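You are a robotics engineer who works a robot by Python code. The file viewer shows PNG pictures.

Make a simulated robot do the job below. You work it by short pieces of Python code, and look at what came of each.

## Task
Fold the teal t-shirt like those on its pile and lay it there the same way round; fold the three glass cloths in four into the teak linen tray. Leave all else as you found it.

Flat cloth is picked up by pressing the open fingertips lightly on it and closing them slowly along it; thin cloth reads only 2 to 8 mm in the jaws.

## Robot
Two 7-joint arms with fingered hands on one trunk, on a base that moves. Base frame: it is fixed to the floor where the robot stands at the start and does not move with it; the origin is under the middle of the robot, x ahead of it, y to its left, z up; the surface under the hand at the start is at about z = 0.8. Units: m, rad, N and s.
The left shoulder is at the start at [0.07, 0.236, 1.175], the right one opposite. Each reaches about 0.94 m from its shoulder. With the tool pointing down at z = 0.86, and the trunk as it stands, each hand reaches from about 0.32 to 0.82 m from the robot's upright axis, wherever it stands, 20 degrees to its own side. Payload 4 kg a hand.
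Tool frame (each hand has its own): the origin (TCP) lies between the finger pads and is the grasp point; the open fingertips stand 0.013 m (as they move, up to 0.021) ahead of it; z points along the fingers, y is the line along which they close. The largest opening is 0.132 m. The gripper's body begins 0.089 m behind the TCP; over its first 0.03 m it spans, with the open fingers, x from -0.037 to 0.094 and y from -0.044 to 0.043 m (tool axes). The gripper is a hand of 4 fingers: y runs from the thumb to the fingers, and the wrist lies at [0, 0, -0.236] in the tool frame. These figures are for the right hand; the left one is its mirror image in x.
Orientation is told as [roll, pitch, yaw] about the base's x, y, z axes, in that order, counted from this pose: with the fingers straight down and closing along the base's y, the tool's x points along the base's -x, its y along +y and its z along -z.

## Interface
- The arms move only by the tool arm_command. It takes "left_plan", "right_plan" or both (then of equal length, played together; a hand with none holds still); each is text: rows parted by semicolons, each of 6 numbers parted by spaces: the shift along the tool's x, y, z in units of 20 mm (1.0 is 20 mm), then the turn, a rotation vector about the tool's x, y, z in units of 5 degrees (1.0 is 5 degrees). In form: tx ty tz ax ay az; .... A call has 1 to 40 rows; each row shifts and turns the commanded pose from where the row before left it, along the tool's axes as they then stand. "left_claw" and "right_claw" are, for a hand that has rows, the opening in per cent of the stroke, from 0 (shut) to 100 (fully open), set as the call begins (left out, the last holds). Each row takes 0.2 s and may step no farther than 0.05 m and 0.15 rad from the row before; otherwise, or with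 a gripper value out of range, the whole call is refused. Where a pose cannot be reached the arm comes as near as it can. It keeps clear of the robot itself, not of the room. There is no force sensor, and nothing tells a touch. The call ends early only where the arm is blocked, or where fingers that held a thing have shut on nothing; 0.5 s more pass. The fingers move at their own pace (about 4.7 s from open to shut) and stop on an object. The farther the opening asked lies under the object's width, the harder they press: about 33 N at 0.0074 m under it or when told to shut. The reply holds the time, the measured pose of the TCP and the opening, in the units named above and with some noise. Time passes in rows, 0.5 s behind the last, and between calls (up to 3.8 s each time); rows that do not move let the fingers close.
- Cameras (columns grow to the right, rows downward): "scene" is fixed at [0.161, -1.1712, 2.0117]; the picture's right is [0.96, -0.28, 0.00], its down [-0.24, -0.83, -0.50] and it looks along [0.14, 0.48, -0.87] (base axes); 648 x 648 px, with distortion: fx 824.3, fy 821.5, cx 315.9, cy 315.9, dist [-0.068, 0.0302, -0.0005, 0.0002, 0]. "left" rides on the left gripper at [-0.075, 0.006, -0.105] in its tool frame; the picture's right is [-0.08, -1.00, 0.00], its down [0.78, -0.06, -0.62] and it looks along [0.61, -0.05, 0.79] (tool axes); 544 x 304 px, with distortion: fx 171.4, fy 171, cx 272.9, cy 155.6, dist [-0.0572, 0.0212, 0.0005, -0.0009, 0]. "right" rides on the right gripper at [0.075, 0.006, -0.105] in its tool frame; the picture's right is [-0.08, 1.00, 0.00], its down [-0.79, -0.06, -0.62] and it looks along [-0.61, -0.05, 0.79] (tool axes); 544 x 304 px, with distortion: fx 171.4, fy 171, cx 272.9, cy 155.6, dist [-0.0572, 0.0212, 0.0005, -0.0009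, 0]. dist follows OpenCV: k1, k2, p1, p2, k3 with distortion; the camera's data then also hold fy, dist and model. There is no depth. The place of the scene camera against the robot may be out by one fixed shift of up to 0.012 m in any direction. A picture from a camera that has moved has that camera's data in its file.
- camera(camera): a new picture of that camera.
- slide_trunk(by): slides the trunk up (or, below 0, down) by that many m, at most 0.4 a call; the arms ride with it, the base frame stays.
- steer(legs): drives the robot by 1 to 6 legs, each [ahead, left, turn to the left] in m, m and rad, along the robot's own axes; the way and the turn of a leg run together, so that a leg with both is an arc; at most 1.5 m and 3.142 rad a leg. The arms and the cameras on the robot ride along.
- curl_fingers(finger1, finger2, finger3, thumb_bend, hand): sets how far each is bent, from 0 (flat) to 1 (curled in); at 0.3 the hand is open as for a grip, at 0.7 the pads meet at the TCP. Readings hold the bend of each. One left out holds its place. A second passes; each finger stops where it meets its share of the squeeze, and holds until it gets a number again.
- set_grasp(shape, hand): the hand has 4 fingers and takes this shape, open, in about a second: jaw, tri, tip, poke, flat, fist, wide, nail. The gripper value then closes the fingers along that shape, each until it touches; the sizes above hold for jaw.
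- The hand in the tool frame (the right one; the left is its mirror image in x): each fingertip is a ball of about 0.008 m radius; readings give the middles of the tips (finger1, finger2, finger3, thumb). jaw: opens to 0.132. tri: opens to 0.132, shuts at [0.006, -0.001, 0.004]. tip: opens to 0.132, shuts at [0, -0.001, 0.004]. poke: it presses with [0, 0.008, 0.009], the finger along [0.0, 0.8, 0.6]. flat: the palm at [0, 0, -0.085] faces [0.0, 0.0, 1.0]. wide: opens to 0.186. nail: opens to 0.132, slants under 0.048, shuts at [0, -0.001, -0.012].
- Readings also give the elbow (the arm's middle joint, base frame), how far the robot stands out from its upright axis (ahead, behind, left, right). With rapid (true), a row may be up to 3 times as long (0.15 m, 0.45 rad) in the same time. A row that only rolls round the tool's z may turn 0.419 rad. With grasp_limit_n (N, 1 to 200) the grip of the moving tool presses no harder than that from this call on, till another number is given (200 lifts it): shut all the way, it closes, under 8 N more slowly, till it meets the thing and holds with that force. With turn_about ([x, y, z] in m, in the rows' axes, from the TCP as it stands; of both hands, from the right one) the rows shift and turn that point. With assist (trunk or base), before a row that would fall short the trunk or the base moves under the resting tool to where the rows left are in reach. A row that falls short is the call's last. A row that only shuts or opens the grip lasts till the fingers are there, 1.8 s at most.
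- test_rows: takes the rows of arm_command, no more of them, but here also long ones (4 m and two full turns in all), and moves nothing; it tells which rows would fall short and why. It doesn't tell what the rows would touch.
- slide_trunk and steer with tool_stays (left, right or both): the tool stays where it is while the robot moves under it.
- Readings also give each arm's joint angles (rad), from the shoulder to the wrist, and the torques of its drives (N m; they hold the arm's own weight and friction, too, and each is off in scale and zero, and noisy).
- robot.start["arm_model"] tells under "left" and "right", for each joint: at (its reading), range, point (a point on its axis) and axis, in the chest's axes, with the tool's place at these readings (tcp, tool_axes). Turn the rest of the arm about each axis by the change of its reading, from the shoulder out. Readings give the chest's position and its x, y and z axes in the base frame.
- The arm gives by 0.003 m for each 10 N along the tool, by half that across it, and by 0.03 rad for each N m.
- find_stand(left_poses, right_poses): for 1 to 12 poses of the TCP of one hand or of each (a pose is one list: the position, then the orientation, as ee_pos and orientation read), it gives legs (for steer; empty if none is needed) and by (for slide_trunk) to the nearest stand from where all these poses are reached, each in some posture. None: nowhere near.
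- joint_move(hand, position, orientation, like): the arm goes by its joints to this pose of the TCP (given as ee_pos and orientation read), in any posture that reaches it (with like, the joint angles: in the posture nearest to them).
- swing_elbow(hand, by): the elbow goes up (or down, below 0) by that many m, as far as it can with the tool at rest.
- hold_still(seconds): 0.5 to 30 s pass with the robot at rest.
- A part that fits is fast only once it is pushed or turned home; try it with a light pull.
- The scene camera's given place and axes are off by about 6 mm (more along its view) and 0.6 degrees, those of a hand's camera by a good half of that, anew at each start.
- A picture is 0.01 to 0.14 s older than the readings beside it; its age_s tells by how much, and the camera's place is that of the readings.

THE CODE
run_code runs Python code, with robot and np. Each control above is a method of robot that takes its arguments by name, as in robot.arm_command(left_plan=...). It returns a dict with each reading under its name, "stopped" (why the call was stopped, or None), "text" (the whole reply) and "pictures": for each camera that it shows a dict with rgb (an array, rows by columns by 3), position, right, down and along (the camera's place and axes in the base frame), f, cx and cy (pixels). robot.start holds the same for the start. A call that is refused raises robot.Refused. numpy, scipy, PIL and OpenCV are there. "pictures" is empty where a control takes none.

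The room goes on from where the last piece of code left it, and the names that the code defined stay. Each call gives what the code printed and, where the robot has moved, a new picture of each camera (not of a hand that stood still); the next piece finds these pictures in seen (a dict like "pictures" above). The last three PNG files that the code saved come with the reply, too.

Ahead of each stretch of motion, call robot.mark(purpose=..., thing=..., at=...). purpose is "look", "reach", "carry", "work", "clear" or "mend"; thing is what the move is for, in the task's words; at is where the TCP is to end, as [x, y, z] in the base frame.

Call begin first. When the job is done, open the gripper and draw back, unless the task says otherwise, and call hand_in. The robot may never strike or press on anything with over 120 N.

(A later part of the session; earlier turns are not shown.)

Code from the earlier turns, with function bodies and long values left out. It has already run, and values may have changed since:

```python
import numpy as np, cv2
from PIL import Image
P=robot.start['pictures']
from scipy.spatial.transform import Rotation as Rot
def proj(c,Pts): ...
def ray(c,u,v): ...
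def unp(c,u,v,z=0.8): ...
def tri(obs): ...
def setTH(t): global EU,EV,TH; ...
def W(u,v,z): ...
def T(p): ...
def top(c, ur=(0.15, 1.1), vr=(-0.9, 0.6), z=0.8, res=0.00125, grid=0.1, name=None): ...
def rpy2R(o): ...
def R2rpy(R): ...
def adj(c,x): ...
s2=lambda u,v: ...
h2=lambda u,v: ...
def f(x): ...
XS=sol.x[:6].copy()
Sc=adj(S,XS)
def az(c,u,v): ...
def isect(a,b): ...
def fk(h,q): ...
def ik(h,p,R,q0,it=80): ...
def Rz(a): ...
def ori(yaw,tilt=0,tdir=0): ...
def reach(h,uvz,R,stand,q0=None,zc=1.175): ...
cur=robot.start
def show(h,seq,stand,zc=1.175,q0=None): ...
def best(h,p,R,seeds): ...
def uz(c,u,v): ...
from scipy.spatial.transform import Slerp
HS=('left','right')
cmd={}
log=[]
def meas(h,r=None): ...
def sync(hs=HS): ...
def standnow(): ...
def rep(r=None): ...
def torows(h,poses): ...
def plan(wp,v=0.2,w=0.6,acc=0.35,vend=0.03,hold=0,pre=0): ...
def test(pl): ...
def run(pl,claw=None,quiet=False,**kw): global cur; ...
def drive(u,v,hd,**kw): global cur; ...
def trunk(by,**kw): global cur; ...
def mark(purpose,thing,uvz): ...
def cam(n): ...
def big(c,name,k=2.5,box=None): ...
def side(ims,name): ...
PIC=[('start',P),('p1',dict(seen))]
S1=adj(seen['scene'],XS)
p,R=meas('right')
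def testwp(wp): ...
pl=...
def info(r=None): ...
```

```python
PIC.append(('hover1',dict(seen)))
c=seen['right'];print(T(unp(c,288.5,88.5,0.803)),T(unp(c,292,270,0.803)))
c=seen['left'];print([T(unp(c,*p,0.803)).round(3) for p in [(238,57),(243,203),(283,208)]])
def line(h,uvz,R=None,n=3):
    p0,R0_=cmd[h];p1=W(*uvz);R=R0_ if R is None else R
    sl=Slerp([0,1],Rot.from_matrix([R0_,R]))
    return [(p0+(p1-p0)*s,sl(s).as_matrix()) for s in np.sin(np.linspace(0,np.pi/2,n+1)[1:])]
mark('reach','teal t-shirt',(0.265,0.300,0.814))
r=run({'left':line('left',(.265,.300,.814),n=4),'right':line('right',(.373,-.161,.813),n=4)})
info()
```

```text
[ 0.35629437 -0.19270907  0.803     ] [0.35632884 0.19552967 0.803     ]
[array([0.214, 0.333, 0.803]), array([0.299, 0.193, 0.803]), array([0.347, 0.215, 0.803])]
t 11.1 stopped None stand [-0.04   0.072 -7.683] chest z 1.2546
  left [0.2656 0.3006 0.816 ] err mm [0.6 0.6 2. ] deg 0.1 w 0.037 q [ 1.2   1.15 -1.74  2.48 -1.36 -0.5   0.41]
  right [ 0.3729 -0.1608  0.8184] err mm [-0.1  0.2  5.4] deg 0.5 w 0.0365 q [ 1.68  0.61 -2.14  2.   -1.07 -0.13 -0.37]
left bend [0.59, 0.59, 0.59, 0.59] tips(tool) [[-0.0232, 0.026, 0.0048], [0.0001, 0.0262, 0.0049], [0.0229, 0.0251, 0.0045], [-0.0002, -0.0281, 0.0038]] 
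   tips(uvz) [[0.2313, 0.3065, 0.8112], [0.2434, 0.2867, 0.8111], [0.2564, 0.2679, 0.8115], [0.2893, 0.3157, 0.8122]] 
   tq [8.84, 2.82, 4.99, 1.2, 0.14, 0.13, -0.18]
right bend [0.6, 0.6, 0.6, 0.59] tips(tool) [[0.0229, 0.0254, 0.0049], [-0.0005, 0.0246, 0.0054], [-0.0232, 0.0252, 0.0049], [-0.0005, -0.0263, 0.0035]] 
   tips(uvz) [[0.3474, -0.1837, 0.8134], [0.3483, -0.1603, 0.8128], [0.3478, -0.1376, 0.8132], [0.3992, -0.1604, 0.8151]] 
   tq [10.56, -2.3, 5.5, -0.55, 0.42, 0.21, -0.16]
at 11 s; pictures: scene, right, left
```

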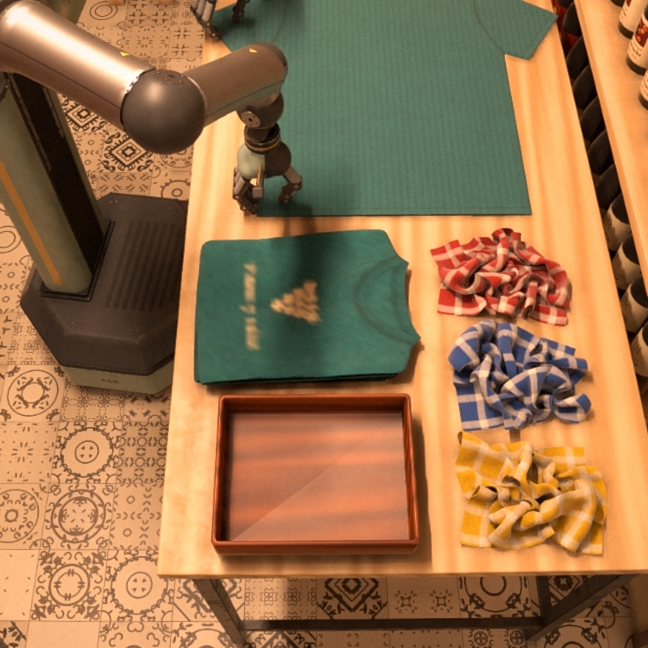

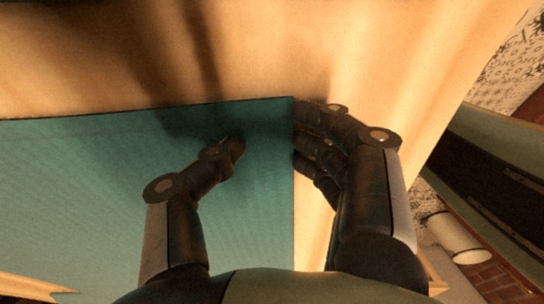

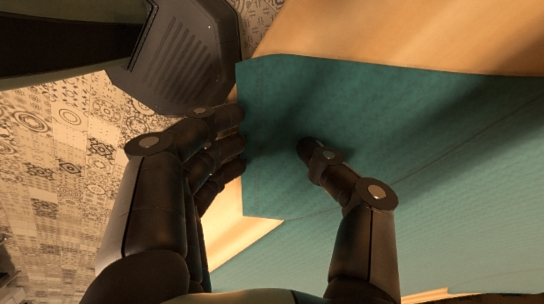

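```python
mark('work','teal t-shirt',(0.265,0.300,0.814))
r=run({'left':line('left',(.265,.300,.813),n=2)+[(W(.265,.300,.813),cmd['left'][1])]*6,'right':line('right',(.373,-.161,.814),n=2)+[(W(.373,-.161,.814),cmd['right'][1])]*6},claw={'left':0,'right':0})
info()
def hands(name='a.png',k=3,box=(140,30,420,260)):
    side([big(cam(h),None,k,box) for h in HS],name)
hands()
```

```text
t 15.4 stopped None stand [-0.04   0.072 -7.683] chest z 1.2559
  left [0.2668 0.3    0.8157] err mm [1.8 0.  2.7] deg 0.2 w 0.0003 q [ 1.25  1.14 -1.81  2.48 -1.33 -0.5   0.41]
  right [ 0.3731 -0.1611  0.8177] err mm [ 0.1 -0.1  3.7] deg 0.2 w 0.003 q [ 1.68  0.61 -2.14  1.99 -1.07 -0.12 -0.38]
left bend [0.79, 0.7, 0.77, 0.67] tips(tool) [[-0.0231, -0.0136, -0.0014], [-0.0006, 0.0063, 0.0061], [0.0235, -0.0089, -0.0015], [0.0, -0.0103, 0.0017]] 
   tips(uvz) [[0.2661, 0.3268, 0.8171], [0.2612, 0.2972, 0.8096], [0.2868, 0.2848, 0.8173], [0.2755, 0.3055, 0.814]] 
   tq [7.21, 1.93, 3.39, 2.21, 0.08, 0.81, -0.21]
right bend [0.8, 0.72, 0.79, 0.65] tips(tool) [[0.0231, -0.0146, -0.0027], [0.0003, 0.0034, 0.0047], [-0.0231, -0.0129, -0.0016], [0.0001, -0.0126, 0.0006]] 
   tips(uvz) [[0.3877, -0.1842, 0.8204], [0.3697, -0.1614, 0.813], [0.3861, -0.138, 0.8192], [0.3857, -0.1612, 0.8171]] 
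   tq [11.15, -1.78, 5.06, -0.5, -0.23, 0.04, -0.11]
at 15 s; pictures: scene, right, left, a.png
```

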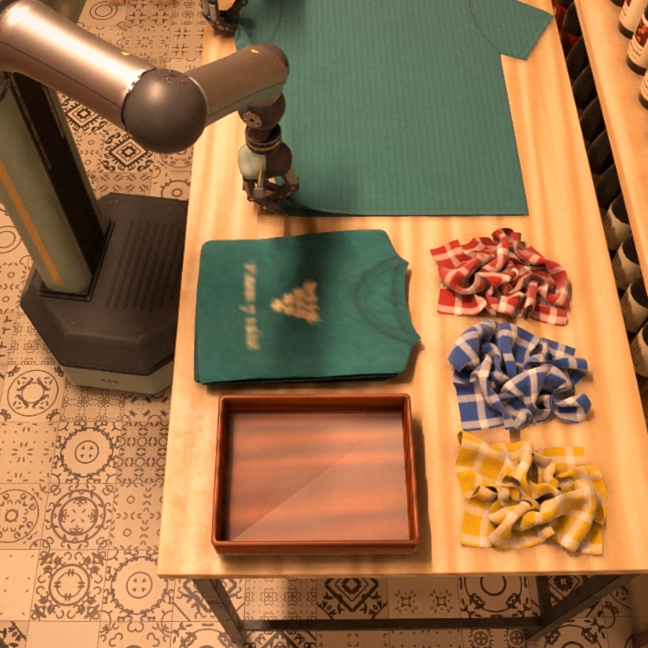

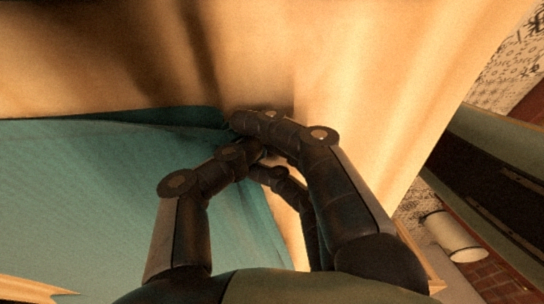

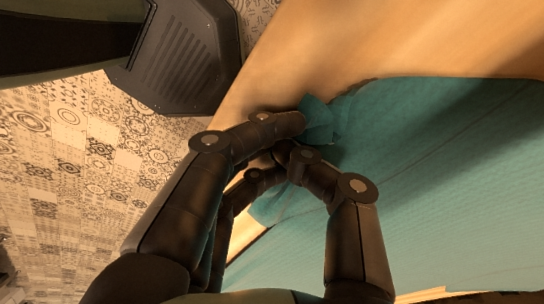

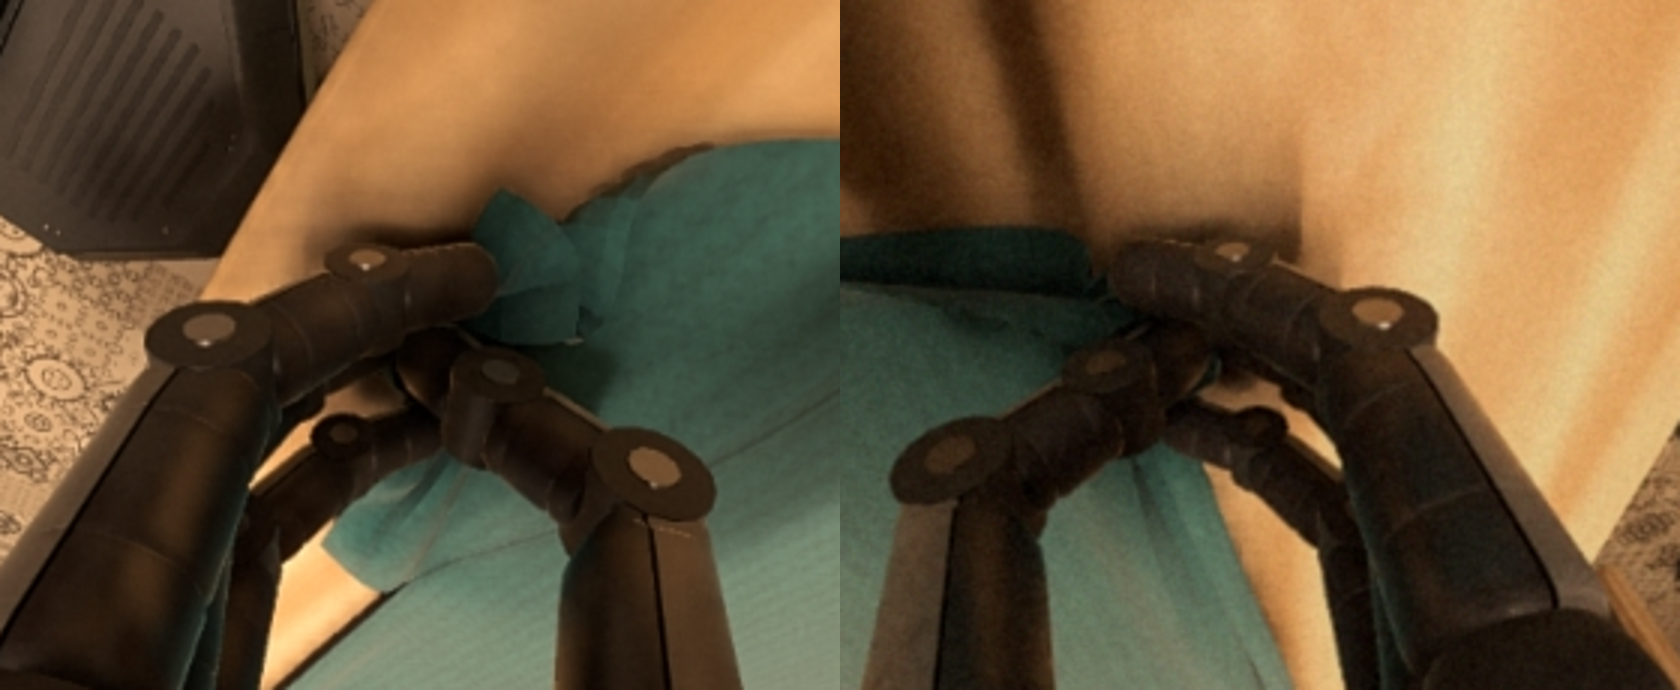

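```python
Sn=cam('scene')
top(Sn,ur=(.2,1.0),vr=(-.3,.42),z=0.806,res=0.0008,grid=.05,name='b.png')
mark('work','teal t-shirt',(0.458,0.30,0.975))
pl=plan({'left':[((.298,.300,.862),ori(118,6,180)),((.375,.300,.935),ori(106,6,180)),((.458,.300,.975),ori(90,3,180))],
         'right':[((.385,-.161,.842),ori(90)),((.418,-.161,.875),ori(90)),((.458,-.161,.893),ori(90))]},v=0.12,vend=0.06)
t=test(pl)
if 'short' not in t['text']:
    r=run(pl);side([big(cam(h),None,1.7) for h in HS],'a.png')
```

```text
12 rows: every row is in reach
left fingertips at the last pose, as now bent (base frame): [[0.539, 0.187, 0.977], [0.514, 0.17, 0.97], [0.523, 0.143, 0.976], [0.53, 0.165, 0.974]]
right fingertips at the last pose, as now bent (base frame): [[0.406, -0.302, 0.897], [0.395, -0.275, 0.889], [0.417, -0.258, 0.896], [0.41, -0.28, 0.893]]
t 19.0 stopped None stand [-0.04   0.072 -7.683] chest z 1.2552
  left [0.4577 0.2987 0.9755] err mm [-0.3 -1.3  0.5] deg 0.4 w 0.0 q [ 2.11  0.91 -2.17  2.04 -1.3   0.26 -0.38]
  right [ 0.4571 -0.1609  0.8943] err mm [-0.9  0.1  1.3] deg 0.3 w 0.0 q [ 1.81  0.53 -2.06  1.78 -1.17  0.13 -0.48]
at 19 s; pictures: scene, right, left, b.png, a.png
```

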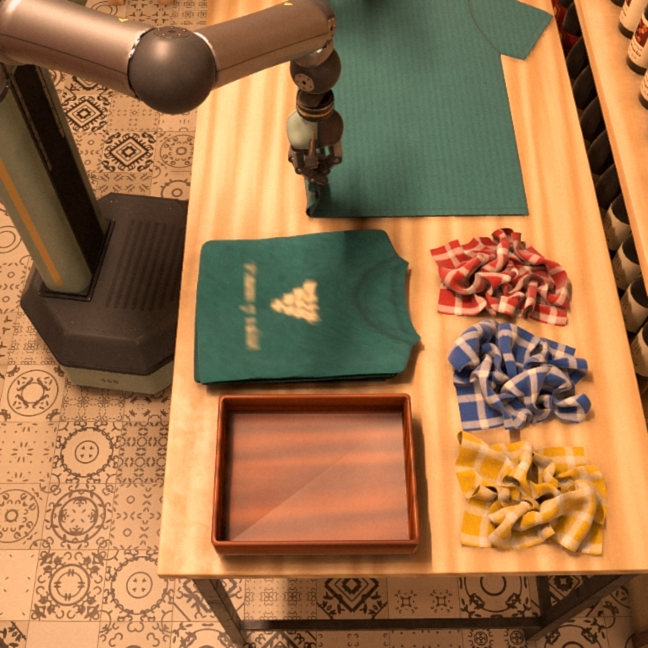

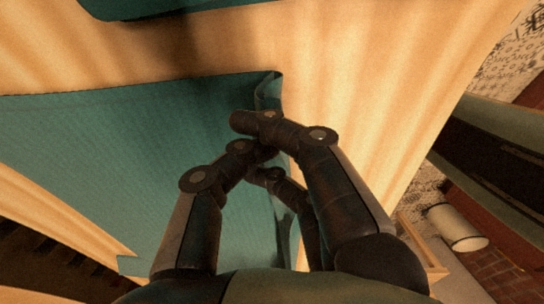

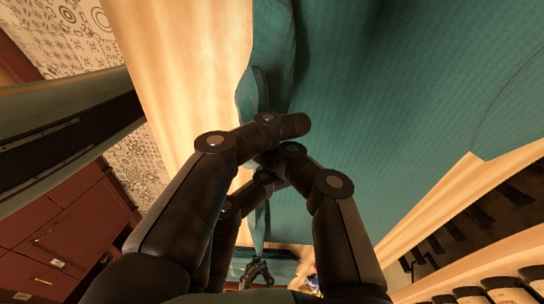

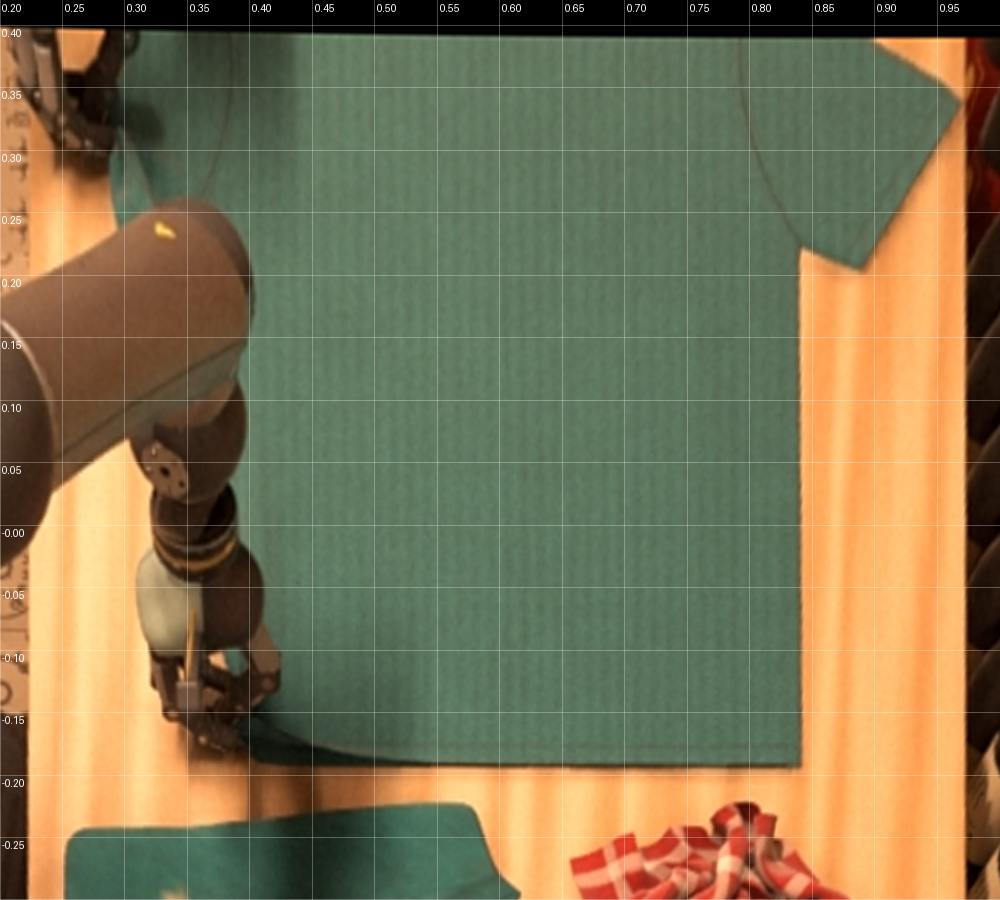

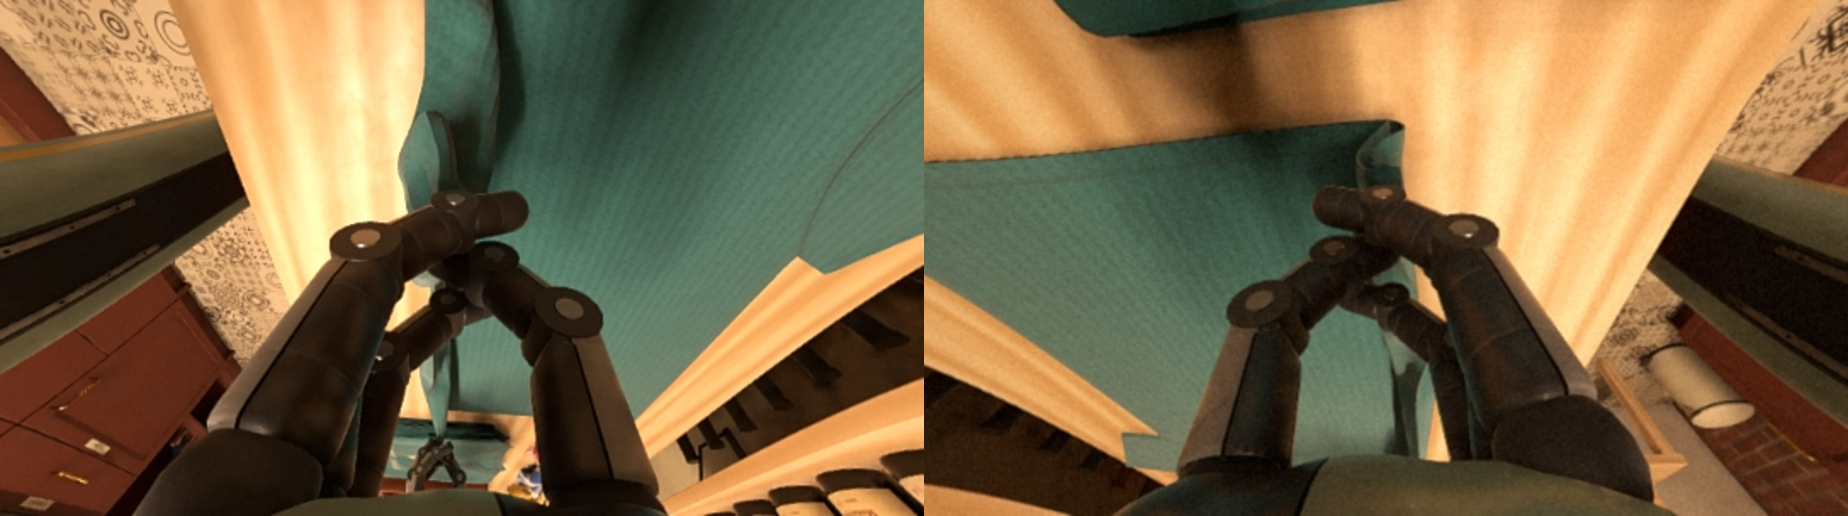

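```python
mark('work','teal t-shirt',(0.645,0.297,0.83))
pl=plan({'left':[((.54,.299,.945),ori(76)),((.612,.298,.878),ori(63)),((.645,.297,.830),ori(58))],
         'right':[((.497,-.161,.882),ori(90)),((.532,-.161,.853),ori(90)),((.548,-.161,.829),ori(90))]},v=0.12)
t=test(pl)
if 'short' not in t['text']:
    r=run(pl);side([big(cam(h),None,1.7) for h in HS],'a.png')
    Sn=cam('scene')
    top(Sn,ur=(.2,1.0),vr=(-.3,.42),z=0.81,res=0.0008,grid=.05,name='b.png')
    side([top(cam('left'),ur=(.35,.85),vr=(-.3,.55),z=0.81,res=0.0008,grid=.05),top(cam('right'),ur=(.35,.85),vr=(-.3,.55),z=0.81,res=0.0008,grid=.05)],'c.png')
```

```text
12 rows: every row is in reach
left fingertips at the last pose, as now bent (base frame): [[0.728, 0.12, 0.834], [0.69, 0.127, 0.821], [0.694, 0.088, 0.834], [0.697, 0.119, 0.834]]
right fingertips at the last pose, as now bent (base frame): [[0.494, -0.326, 0.833], [0.473, -0.297, 0.821], [0.506, -0.282, 0.834], [0.486, -0.3, 0.83]]
t 22.9 stopped None stand [-0.04   0.072 -7.683] chest z 1.2595
  left [0.645  0.2971 0.8312] err mm [-0.   0.1  1.2] deg 0.3 w 0.0 q [ 1.63  0.52 -2.15  1.08 -1.09  0.29 -1.38]
  right [ 0.547  -0.1606  0.83  ] err mm [-1.   0.4  1. ] deg 0.2 w 0.0 q [ 1.65  0.31 -2.13  1.28 -1.07  0.21 -0.7 ]
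at 23 s; pictures: scene, right, left, a.png, b.png, c.png
```

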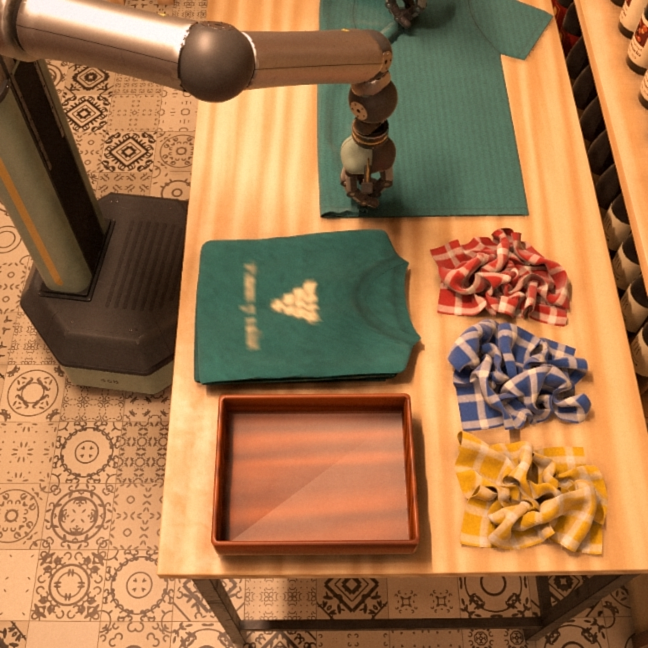

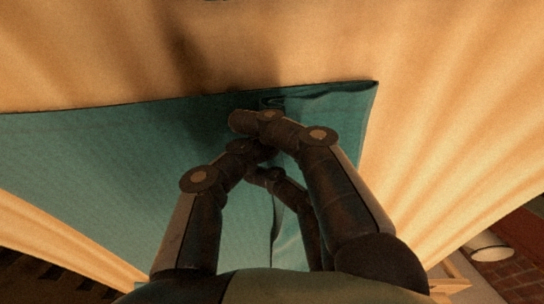

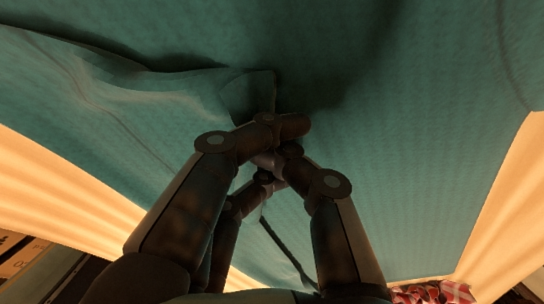

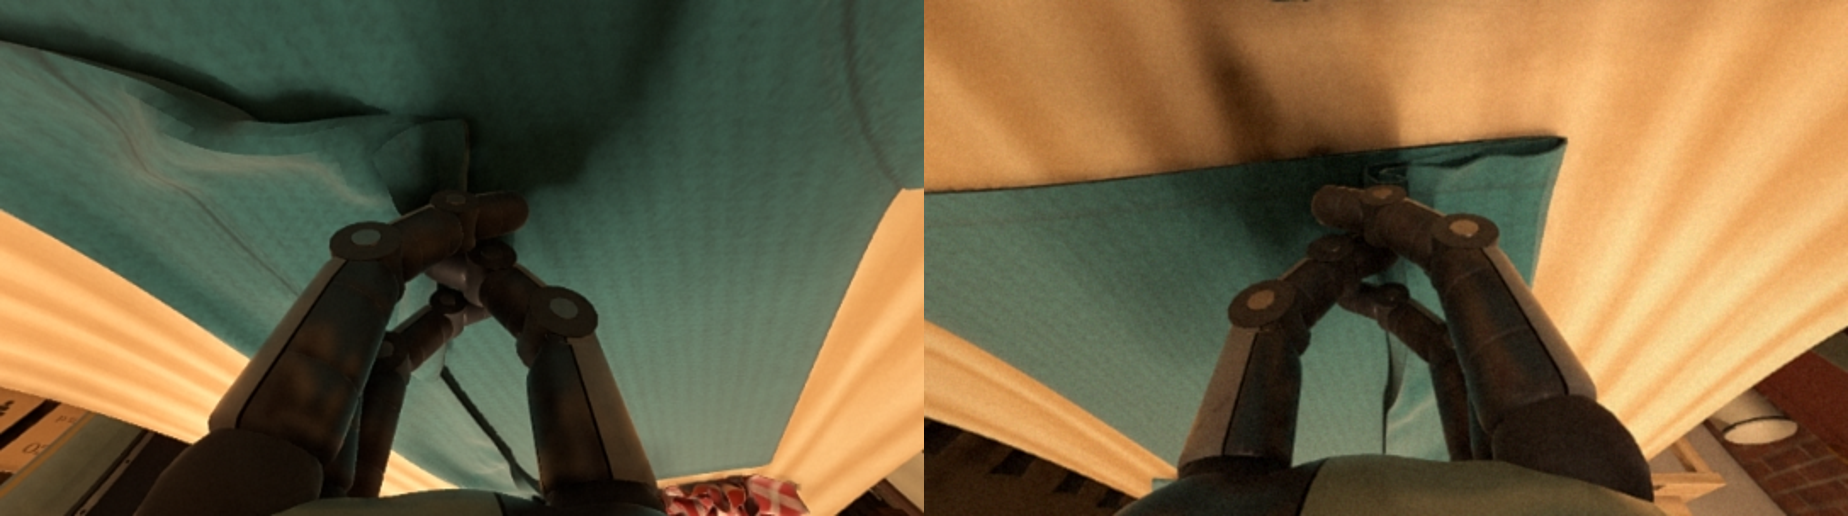

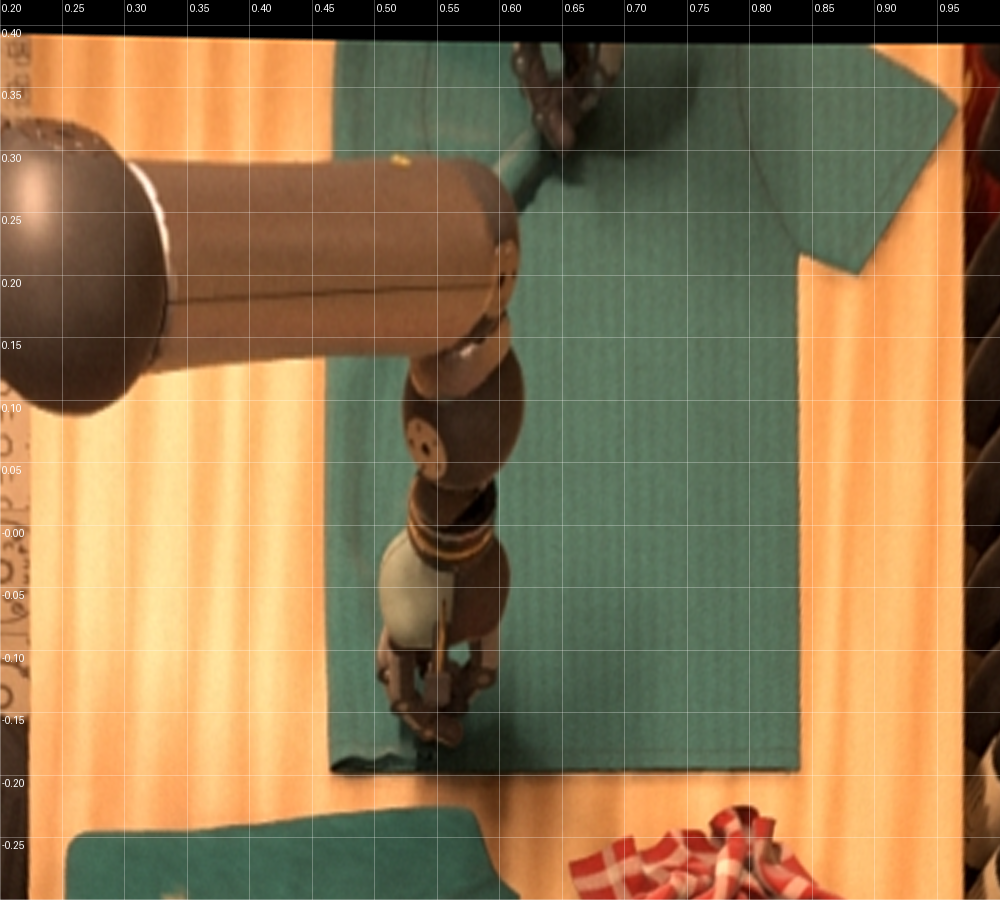

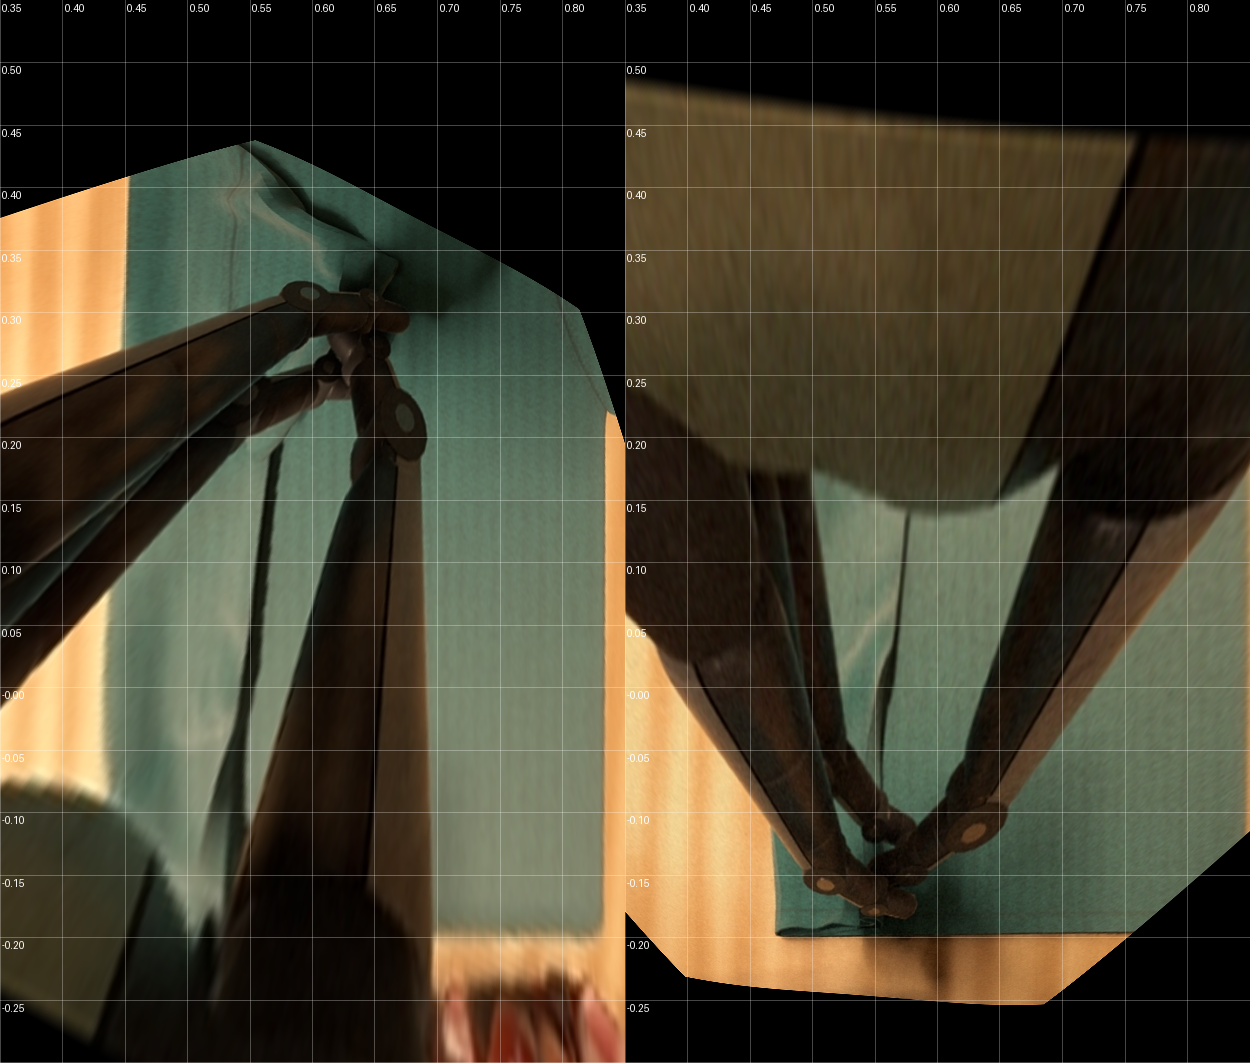

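```python
mark('clear','teal t-shirt',(0.665,0.29,0.93))
a={'left':line('left',(.662,.290,.838),n=7),'right':line('right',(.568,-.161,.837),n=7)}
sv=dict(cmd);cmd.update({h:a[h][-1] for h in HS})
b=plan({'left':[((.667,.290,.93),ori(62))],'right':[((.58,-.161,.93),ori(90))]},v=0.15);cmd.update(sv)
pl={h:a[h]+b[h] for h in HS}
t=test(pl)
if 'short' not in t['text']:
    r=run(pl,claw={'left':.036,'right':.036});side([big(cam(h),None,1.7) for h in HS],'a.png')
    Sn=cam('scene')
    top(Sn,ur=(.2,1.0),vr=(-.3,.42),z=0.81,res=0.0008,grid=.05,name='b.png')
    side([top(cam('left'),ur=(.35,1.05),vr=(-.3,.55),z=0.81,res=0.0009,grid=.05),top(cam('right'),ur=(.35,1.05),vr=(-.3,.55),z=0.81,res=0.0009,grid=.05)],'c.png')
```

```text
13 rows: every row is in reach
left fingertips at the last pose, as now bent (base frame): [[0.747, 0.109, 0.935], [0.708, 0.114, 0.92], [0.715, 0.076, 0.934], [0.714, 0.109, 0.935]]
right fingertips at the last pose, as now bent (base frame): [[0.525, -0.335, 0.934], [0.504, -0.305, 0.922], [0.537, -0.291, 0.935], [0.516, -0.309, 0.931]]
t 25.9 stopped None stand [-0.04   0.072 -7.683] chest z 1.2595
  left [0.6667 0.2898 0.931 ] err mm [-0.3 -0.2  1. ] deg 0.3 w 0.0345 q [ 1.78  0.49 -2.13  1.03 -1.26  0.38 -1.37]
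  right [ 0.5799 -0.1606  0.9312] err mm [-0.1  0.4  1.2] deg 0.1 w 0.0362 q [ 1.8   0.27 -2.09  1.2  -1.22  0.36 -0.78]
at 26 s; pictures: scene, right, left, a.png, b.png, c.png
```

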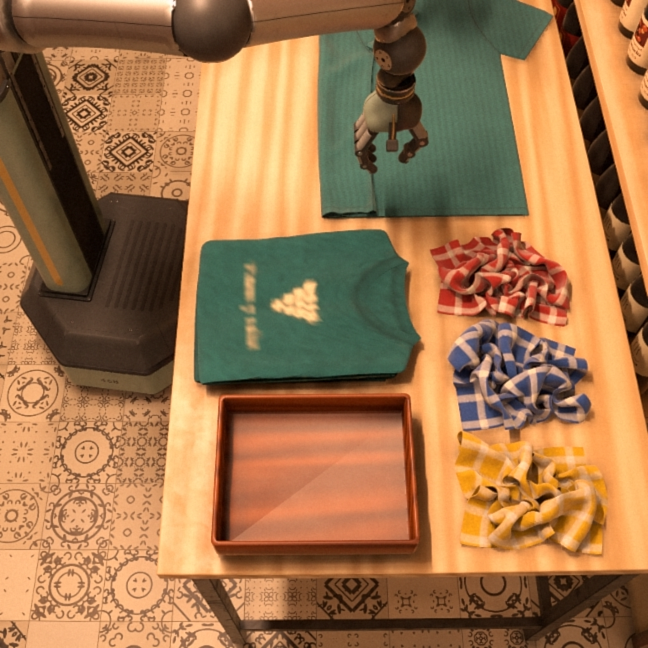

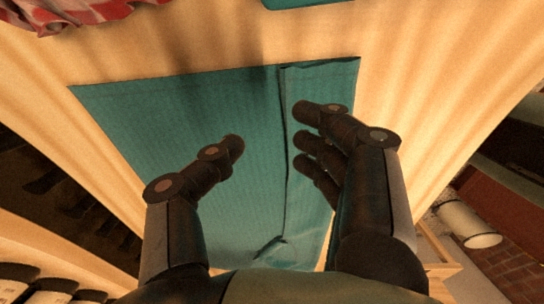

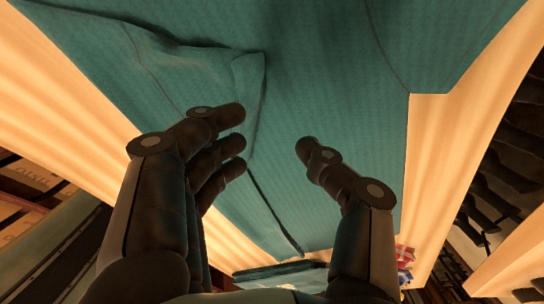

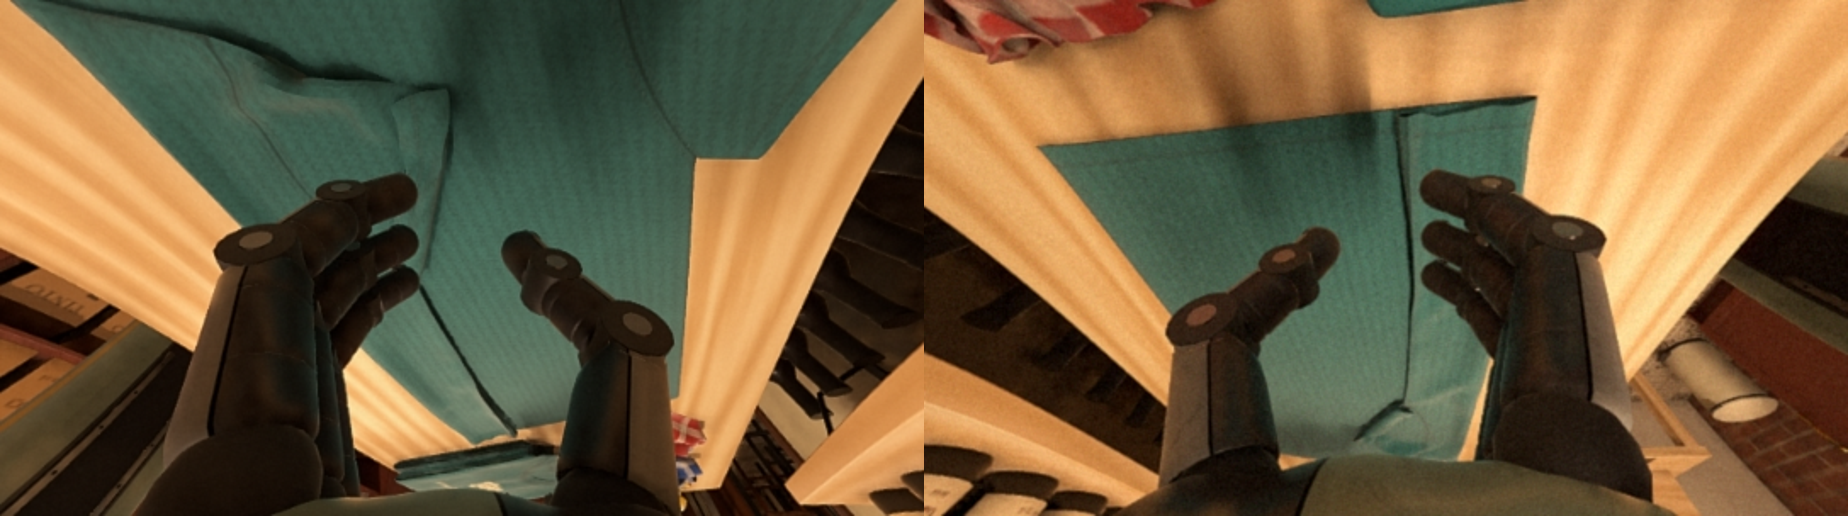

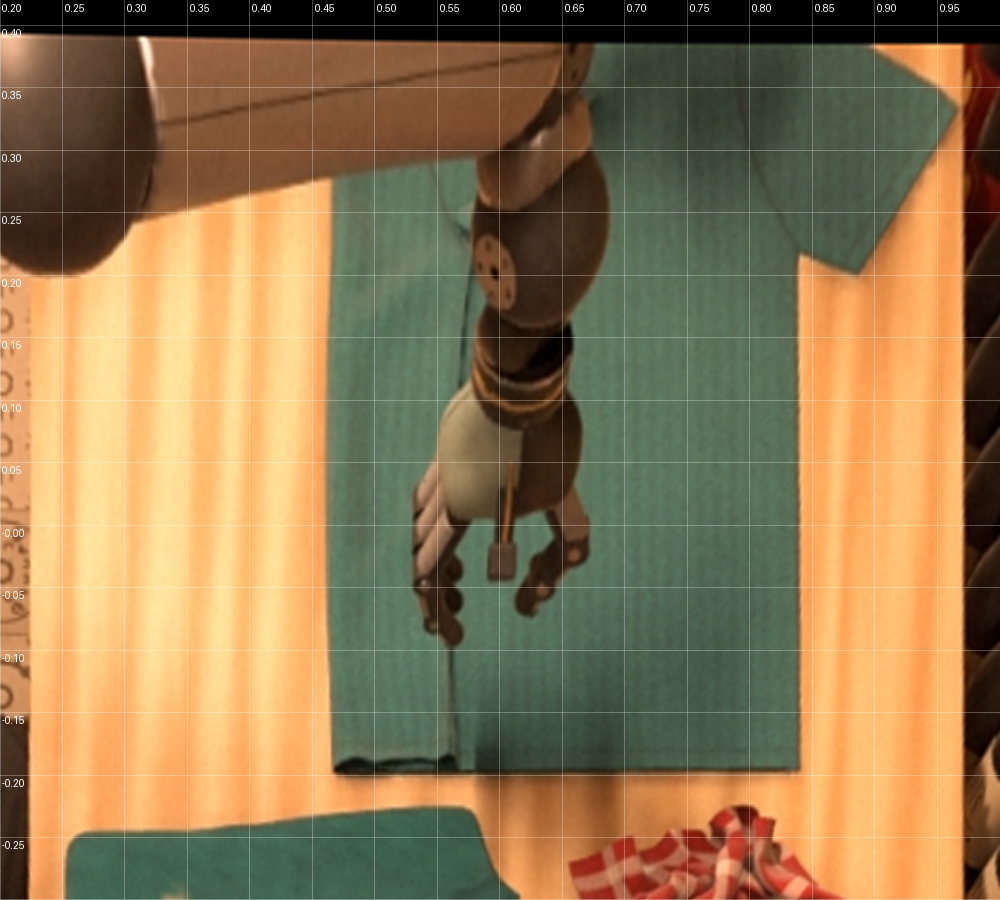

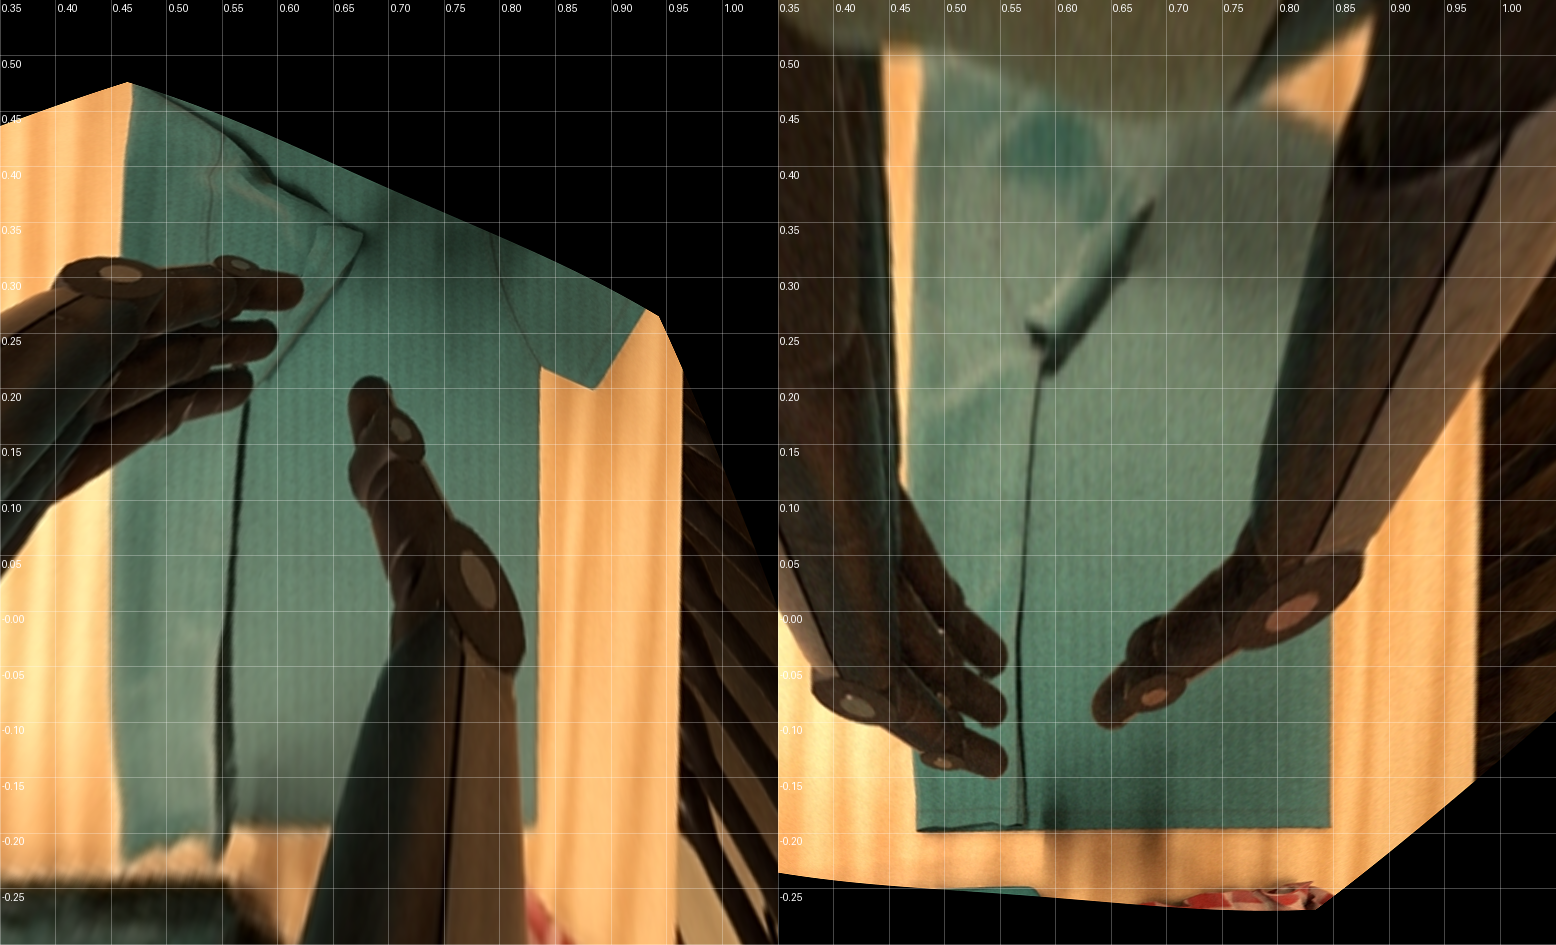

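```python
cl=cam('left');cr=cam('right')
big(cl,'a.png',6,(400,150,544,304));big(cr,'b.png',6,(0,150,160,304))
for sp in [(1150,0),(1296,620),(1243,60)]:
    print(sp,[isect(uz(Sc,*s2(*sp)),uz(cl,lp[0]/1.7,lp[1]/1.7)).round(3) for lp in [(922,347),(790,490),(922,410),(803,503),(922,472)]])
    print(sp,[isect(uz(Sc,*s2(*sp)),uz(cr,(lp[0]-924)/1.7,lp[1]/1.7)).round(3) for lp in [(926,355),(1150,470),(926,395),(926,425)]])
big(Sc,'c.png',5,(530,0,648,250))
```

```text
(1150, 0) [array([0.993, 0.874]), array([0.989, 0.881]), array([0.977, 0.907]), array([0.978, 0.906]), array([0.963, 0.938])]
(1150, 0) [array([0.987, 0.886]), array([0.987, 0.887]), array([0.976, 0.91 ]), array([0.968, 0.928])]
(1296, 620) [array([0.984, 0.879]), array([0.981, 0.886]), array([0.969, 0.91 ]), array([0.97, 0.91]), array([0.955, 0.941])]
(1296, 620) [array([0.979, 0.889]), array([0.979, 0.89 ]), array([0.968, 0.913]), array([0.96, 0.93])]
(1243, 60) [array([1.105, 0.813]), array([1.099, 0.823]), array([1.08 , 0.859]), array([1.08 , 0.858]), array([1.056, 0.904])]
(1243, 60) [array([1.084, 0.85 ]), array([1.084, 0.852]), array([1.067, 0.882]), array([1.056, 0.903])]
at 26 s; pictures: a.png, b.png, c.png
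```

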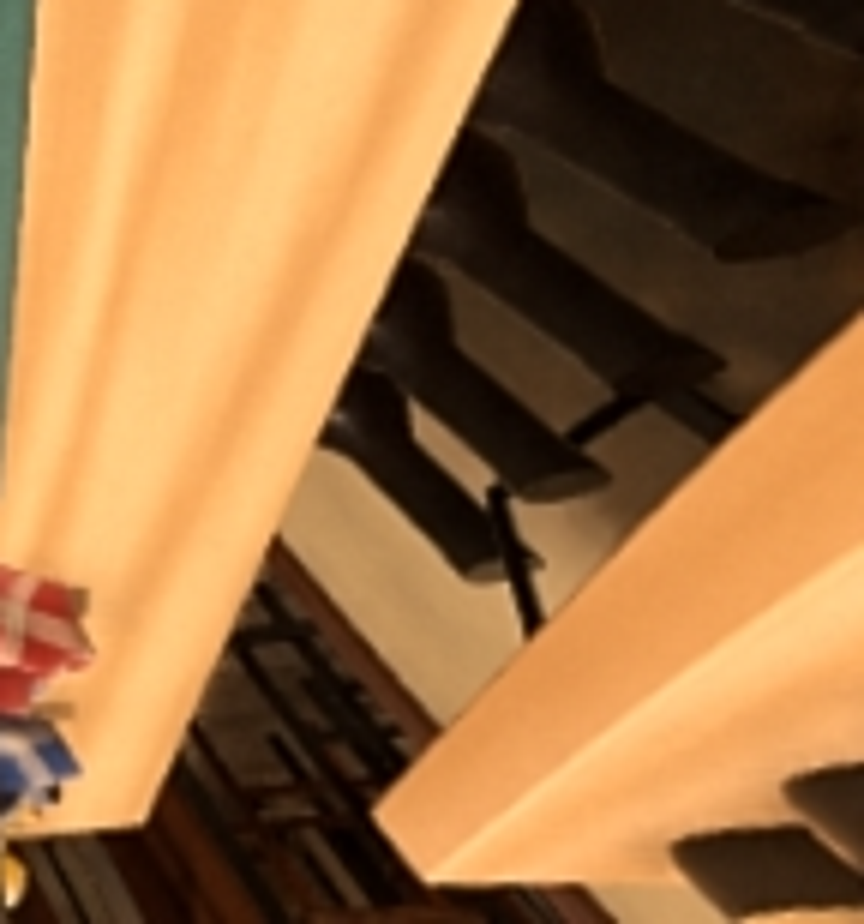

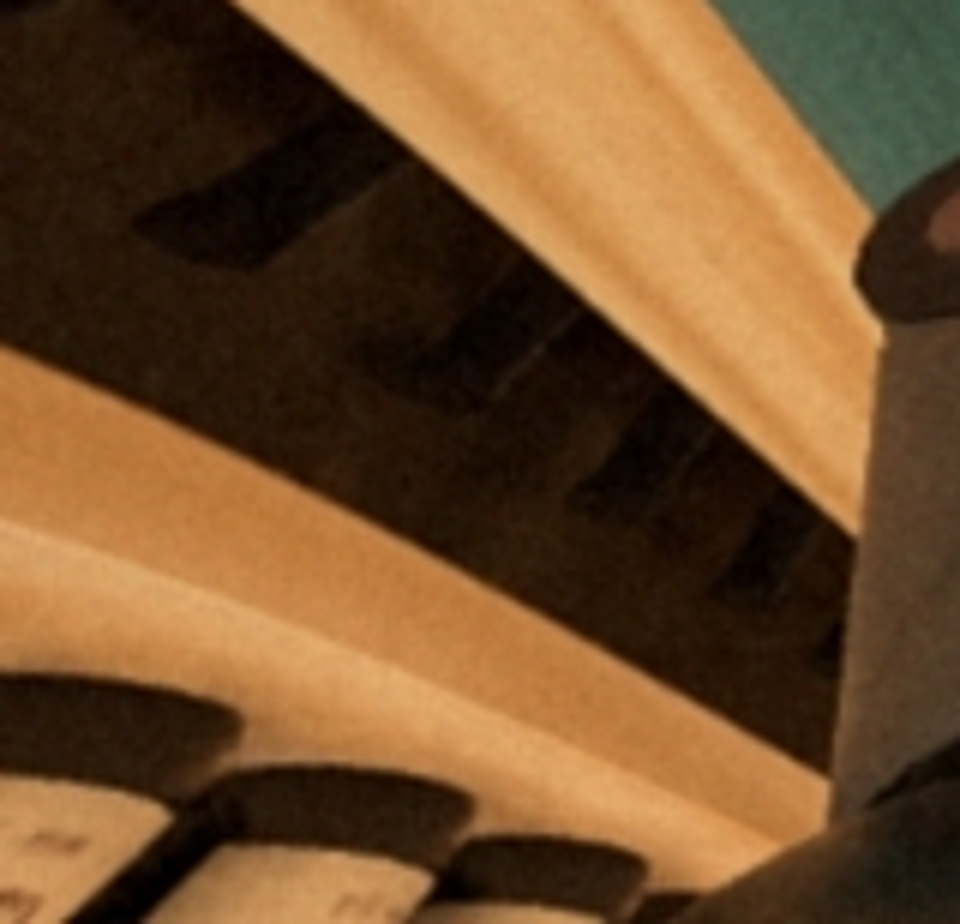

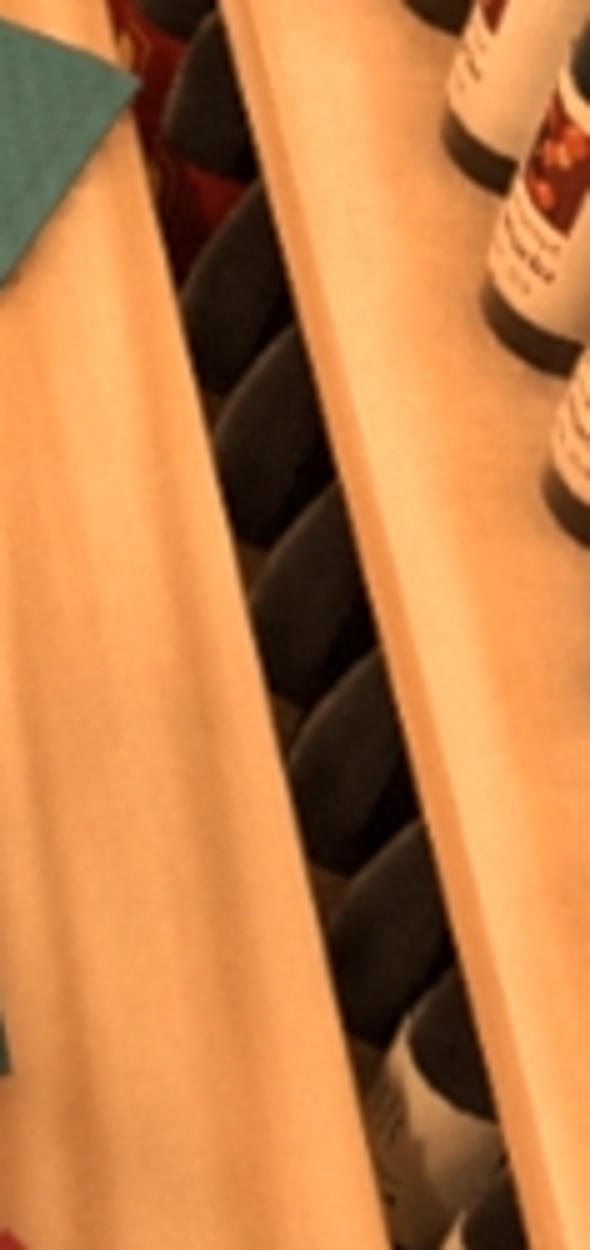

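```python
stand=(0.178,0.07,-10)
show('left',[((.9,.28,.9),(62,)),((.915,.288,.815),(62,2,180)),((.73,.288,.98),(90,)),((.545,.288,.83),(118,))],stand,1.255)
show('right',[((.82,-.165,.815),(90,2,180)),((.64,-.165,.83),(90,))],stand,1.255)
def shape(h,s):
    global cur
    cur=robot.set_grasp(shape=s,hand=h);log.append(cur)
mark('reach','teal t-shirt',(0.915,0.288,0.83))
shape('left','tip');shape('right','tip');info()
r=drive(*stand)
```

```text
l (0.9, 0.28, 0.9) (62,) err 0.000 [ 1.7   0.43 -2.17  0.84 -1.22  0.45 -1.43] elb [0.63 0.35 1.28]
l (0.915, 0.288, 0.815) (62, 2, 180) err 0.000 [ 1.46  0.19 -2.47  0.36 -1.04  0.8  -1.45] elb [0.63 0.28 1.19]
l (0.73, 0.288, 0.98) (90,) err 0.000 [ 1.91  0.92 -1.93  1.83 -1.44  0.18 -0.51] elb [0.55 0.51 1.32]
l (0.545, 0.288, 0.83) (118,) err 0.000 [ 1.59  1.09 -2.07  2.35 -1.21 -0.32  0.28] elb [0.52 0.55 1.24]
r (0.82, -0.165, 0.815) (90, 2, 180) err 0.000 [ 1.51 -0.06 -2.32  0.55 -1.1   0.6  -0.97] elb [ 0.55 -0.19  1.21]
r (0.64, -0.165, 0.83) (90,) err 0.000 [ 1.6   0.53 -1.97  1.74 -1.18 -0.04 -0.54] elb [ 0.49 -0.38  1.25]
left bend [0.05, 0.3, 0.01, 0.3] tips(tool) [[-0.0225, 0.0976, -0.008], [0.0005, 0.0743, 0.0064], [0.0233, 0.1022, -0.012], [0.0002, -0.0751, 0.0041]] 
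   tips(uvz) [[0.5913, 0.3559, 0.939], [0.601, 0.3246, 0.9246], [0.5655, 0.3177, 0.9428], [0.7327, 0.2542, 0.9273]] 
   tq [23.48, -1.65, 6.18, -3.49, -0.03, 0.15, -0.12]
right bend [0.05, 0.3, 0.07, 0.3] tips(tool) [[0.023, 0.0988, -0.0083], [-0.0002, 0.073, 0.0053], [-0.0225, 0.0979, -0.0079], [0.0005, -0.0735, 0.0053]] 
   tips(uvz) [[0.481, -0.1839, 0.9394], [0.5067, -0.1607, 0.9258], [0.4818, -0.1384, 0.939], [0.6532, -0.1612, 0.9258]] 
   tq [18.95, -1.55, 6.43, -4.06, -0.06, 0.06, -0.21]
t 30.1 stopped None stand [  0.18    0.069 -10.032] chest z 1.2596
  left [0.8934 0.2612 0.9312] err mm [0. 0. 0.] deg 0.0 w 0.1318 q [ 1.78  0.48 -2.13  1.03 -1.26  0.39 -1.37]
  right [ 0.7893 -0.1855  0.9303] err mm [0. 0. 0.] deg 0.0 w 0.132 q [ 1.8   0.27 -2.09  1.2  -1.22  0.36 -0.78]
at 30 s; pictures: scene, right, left
```

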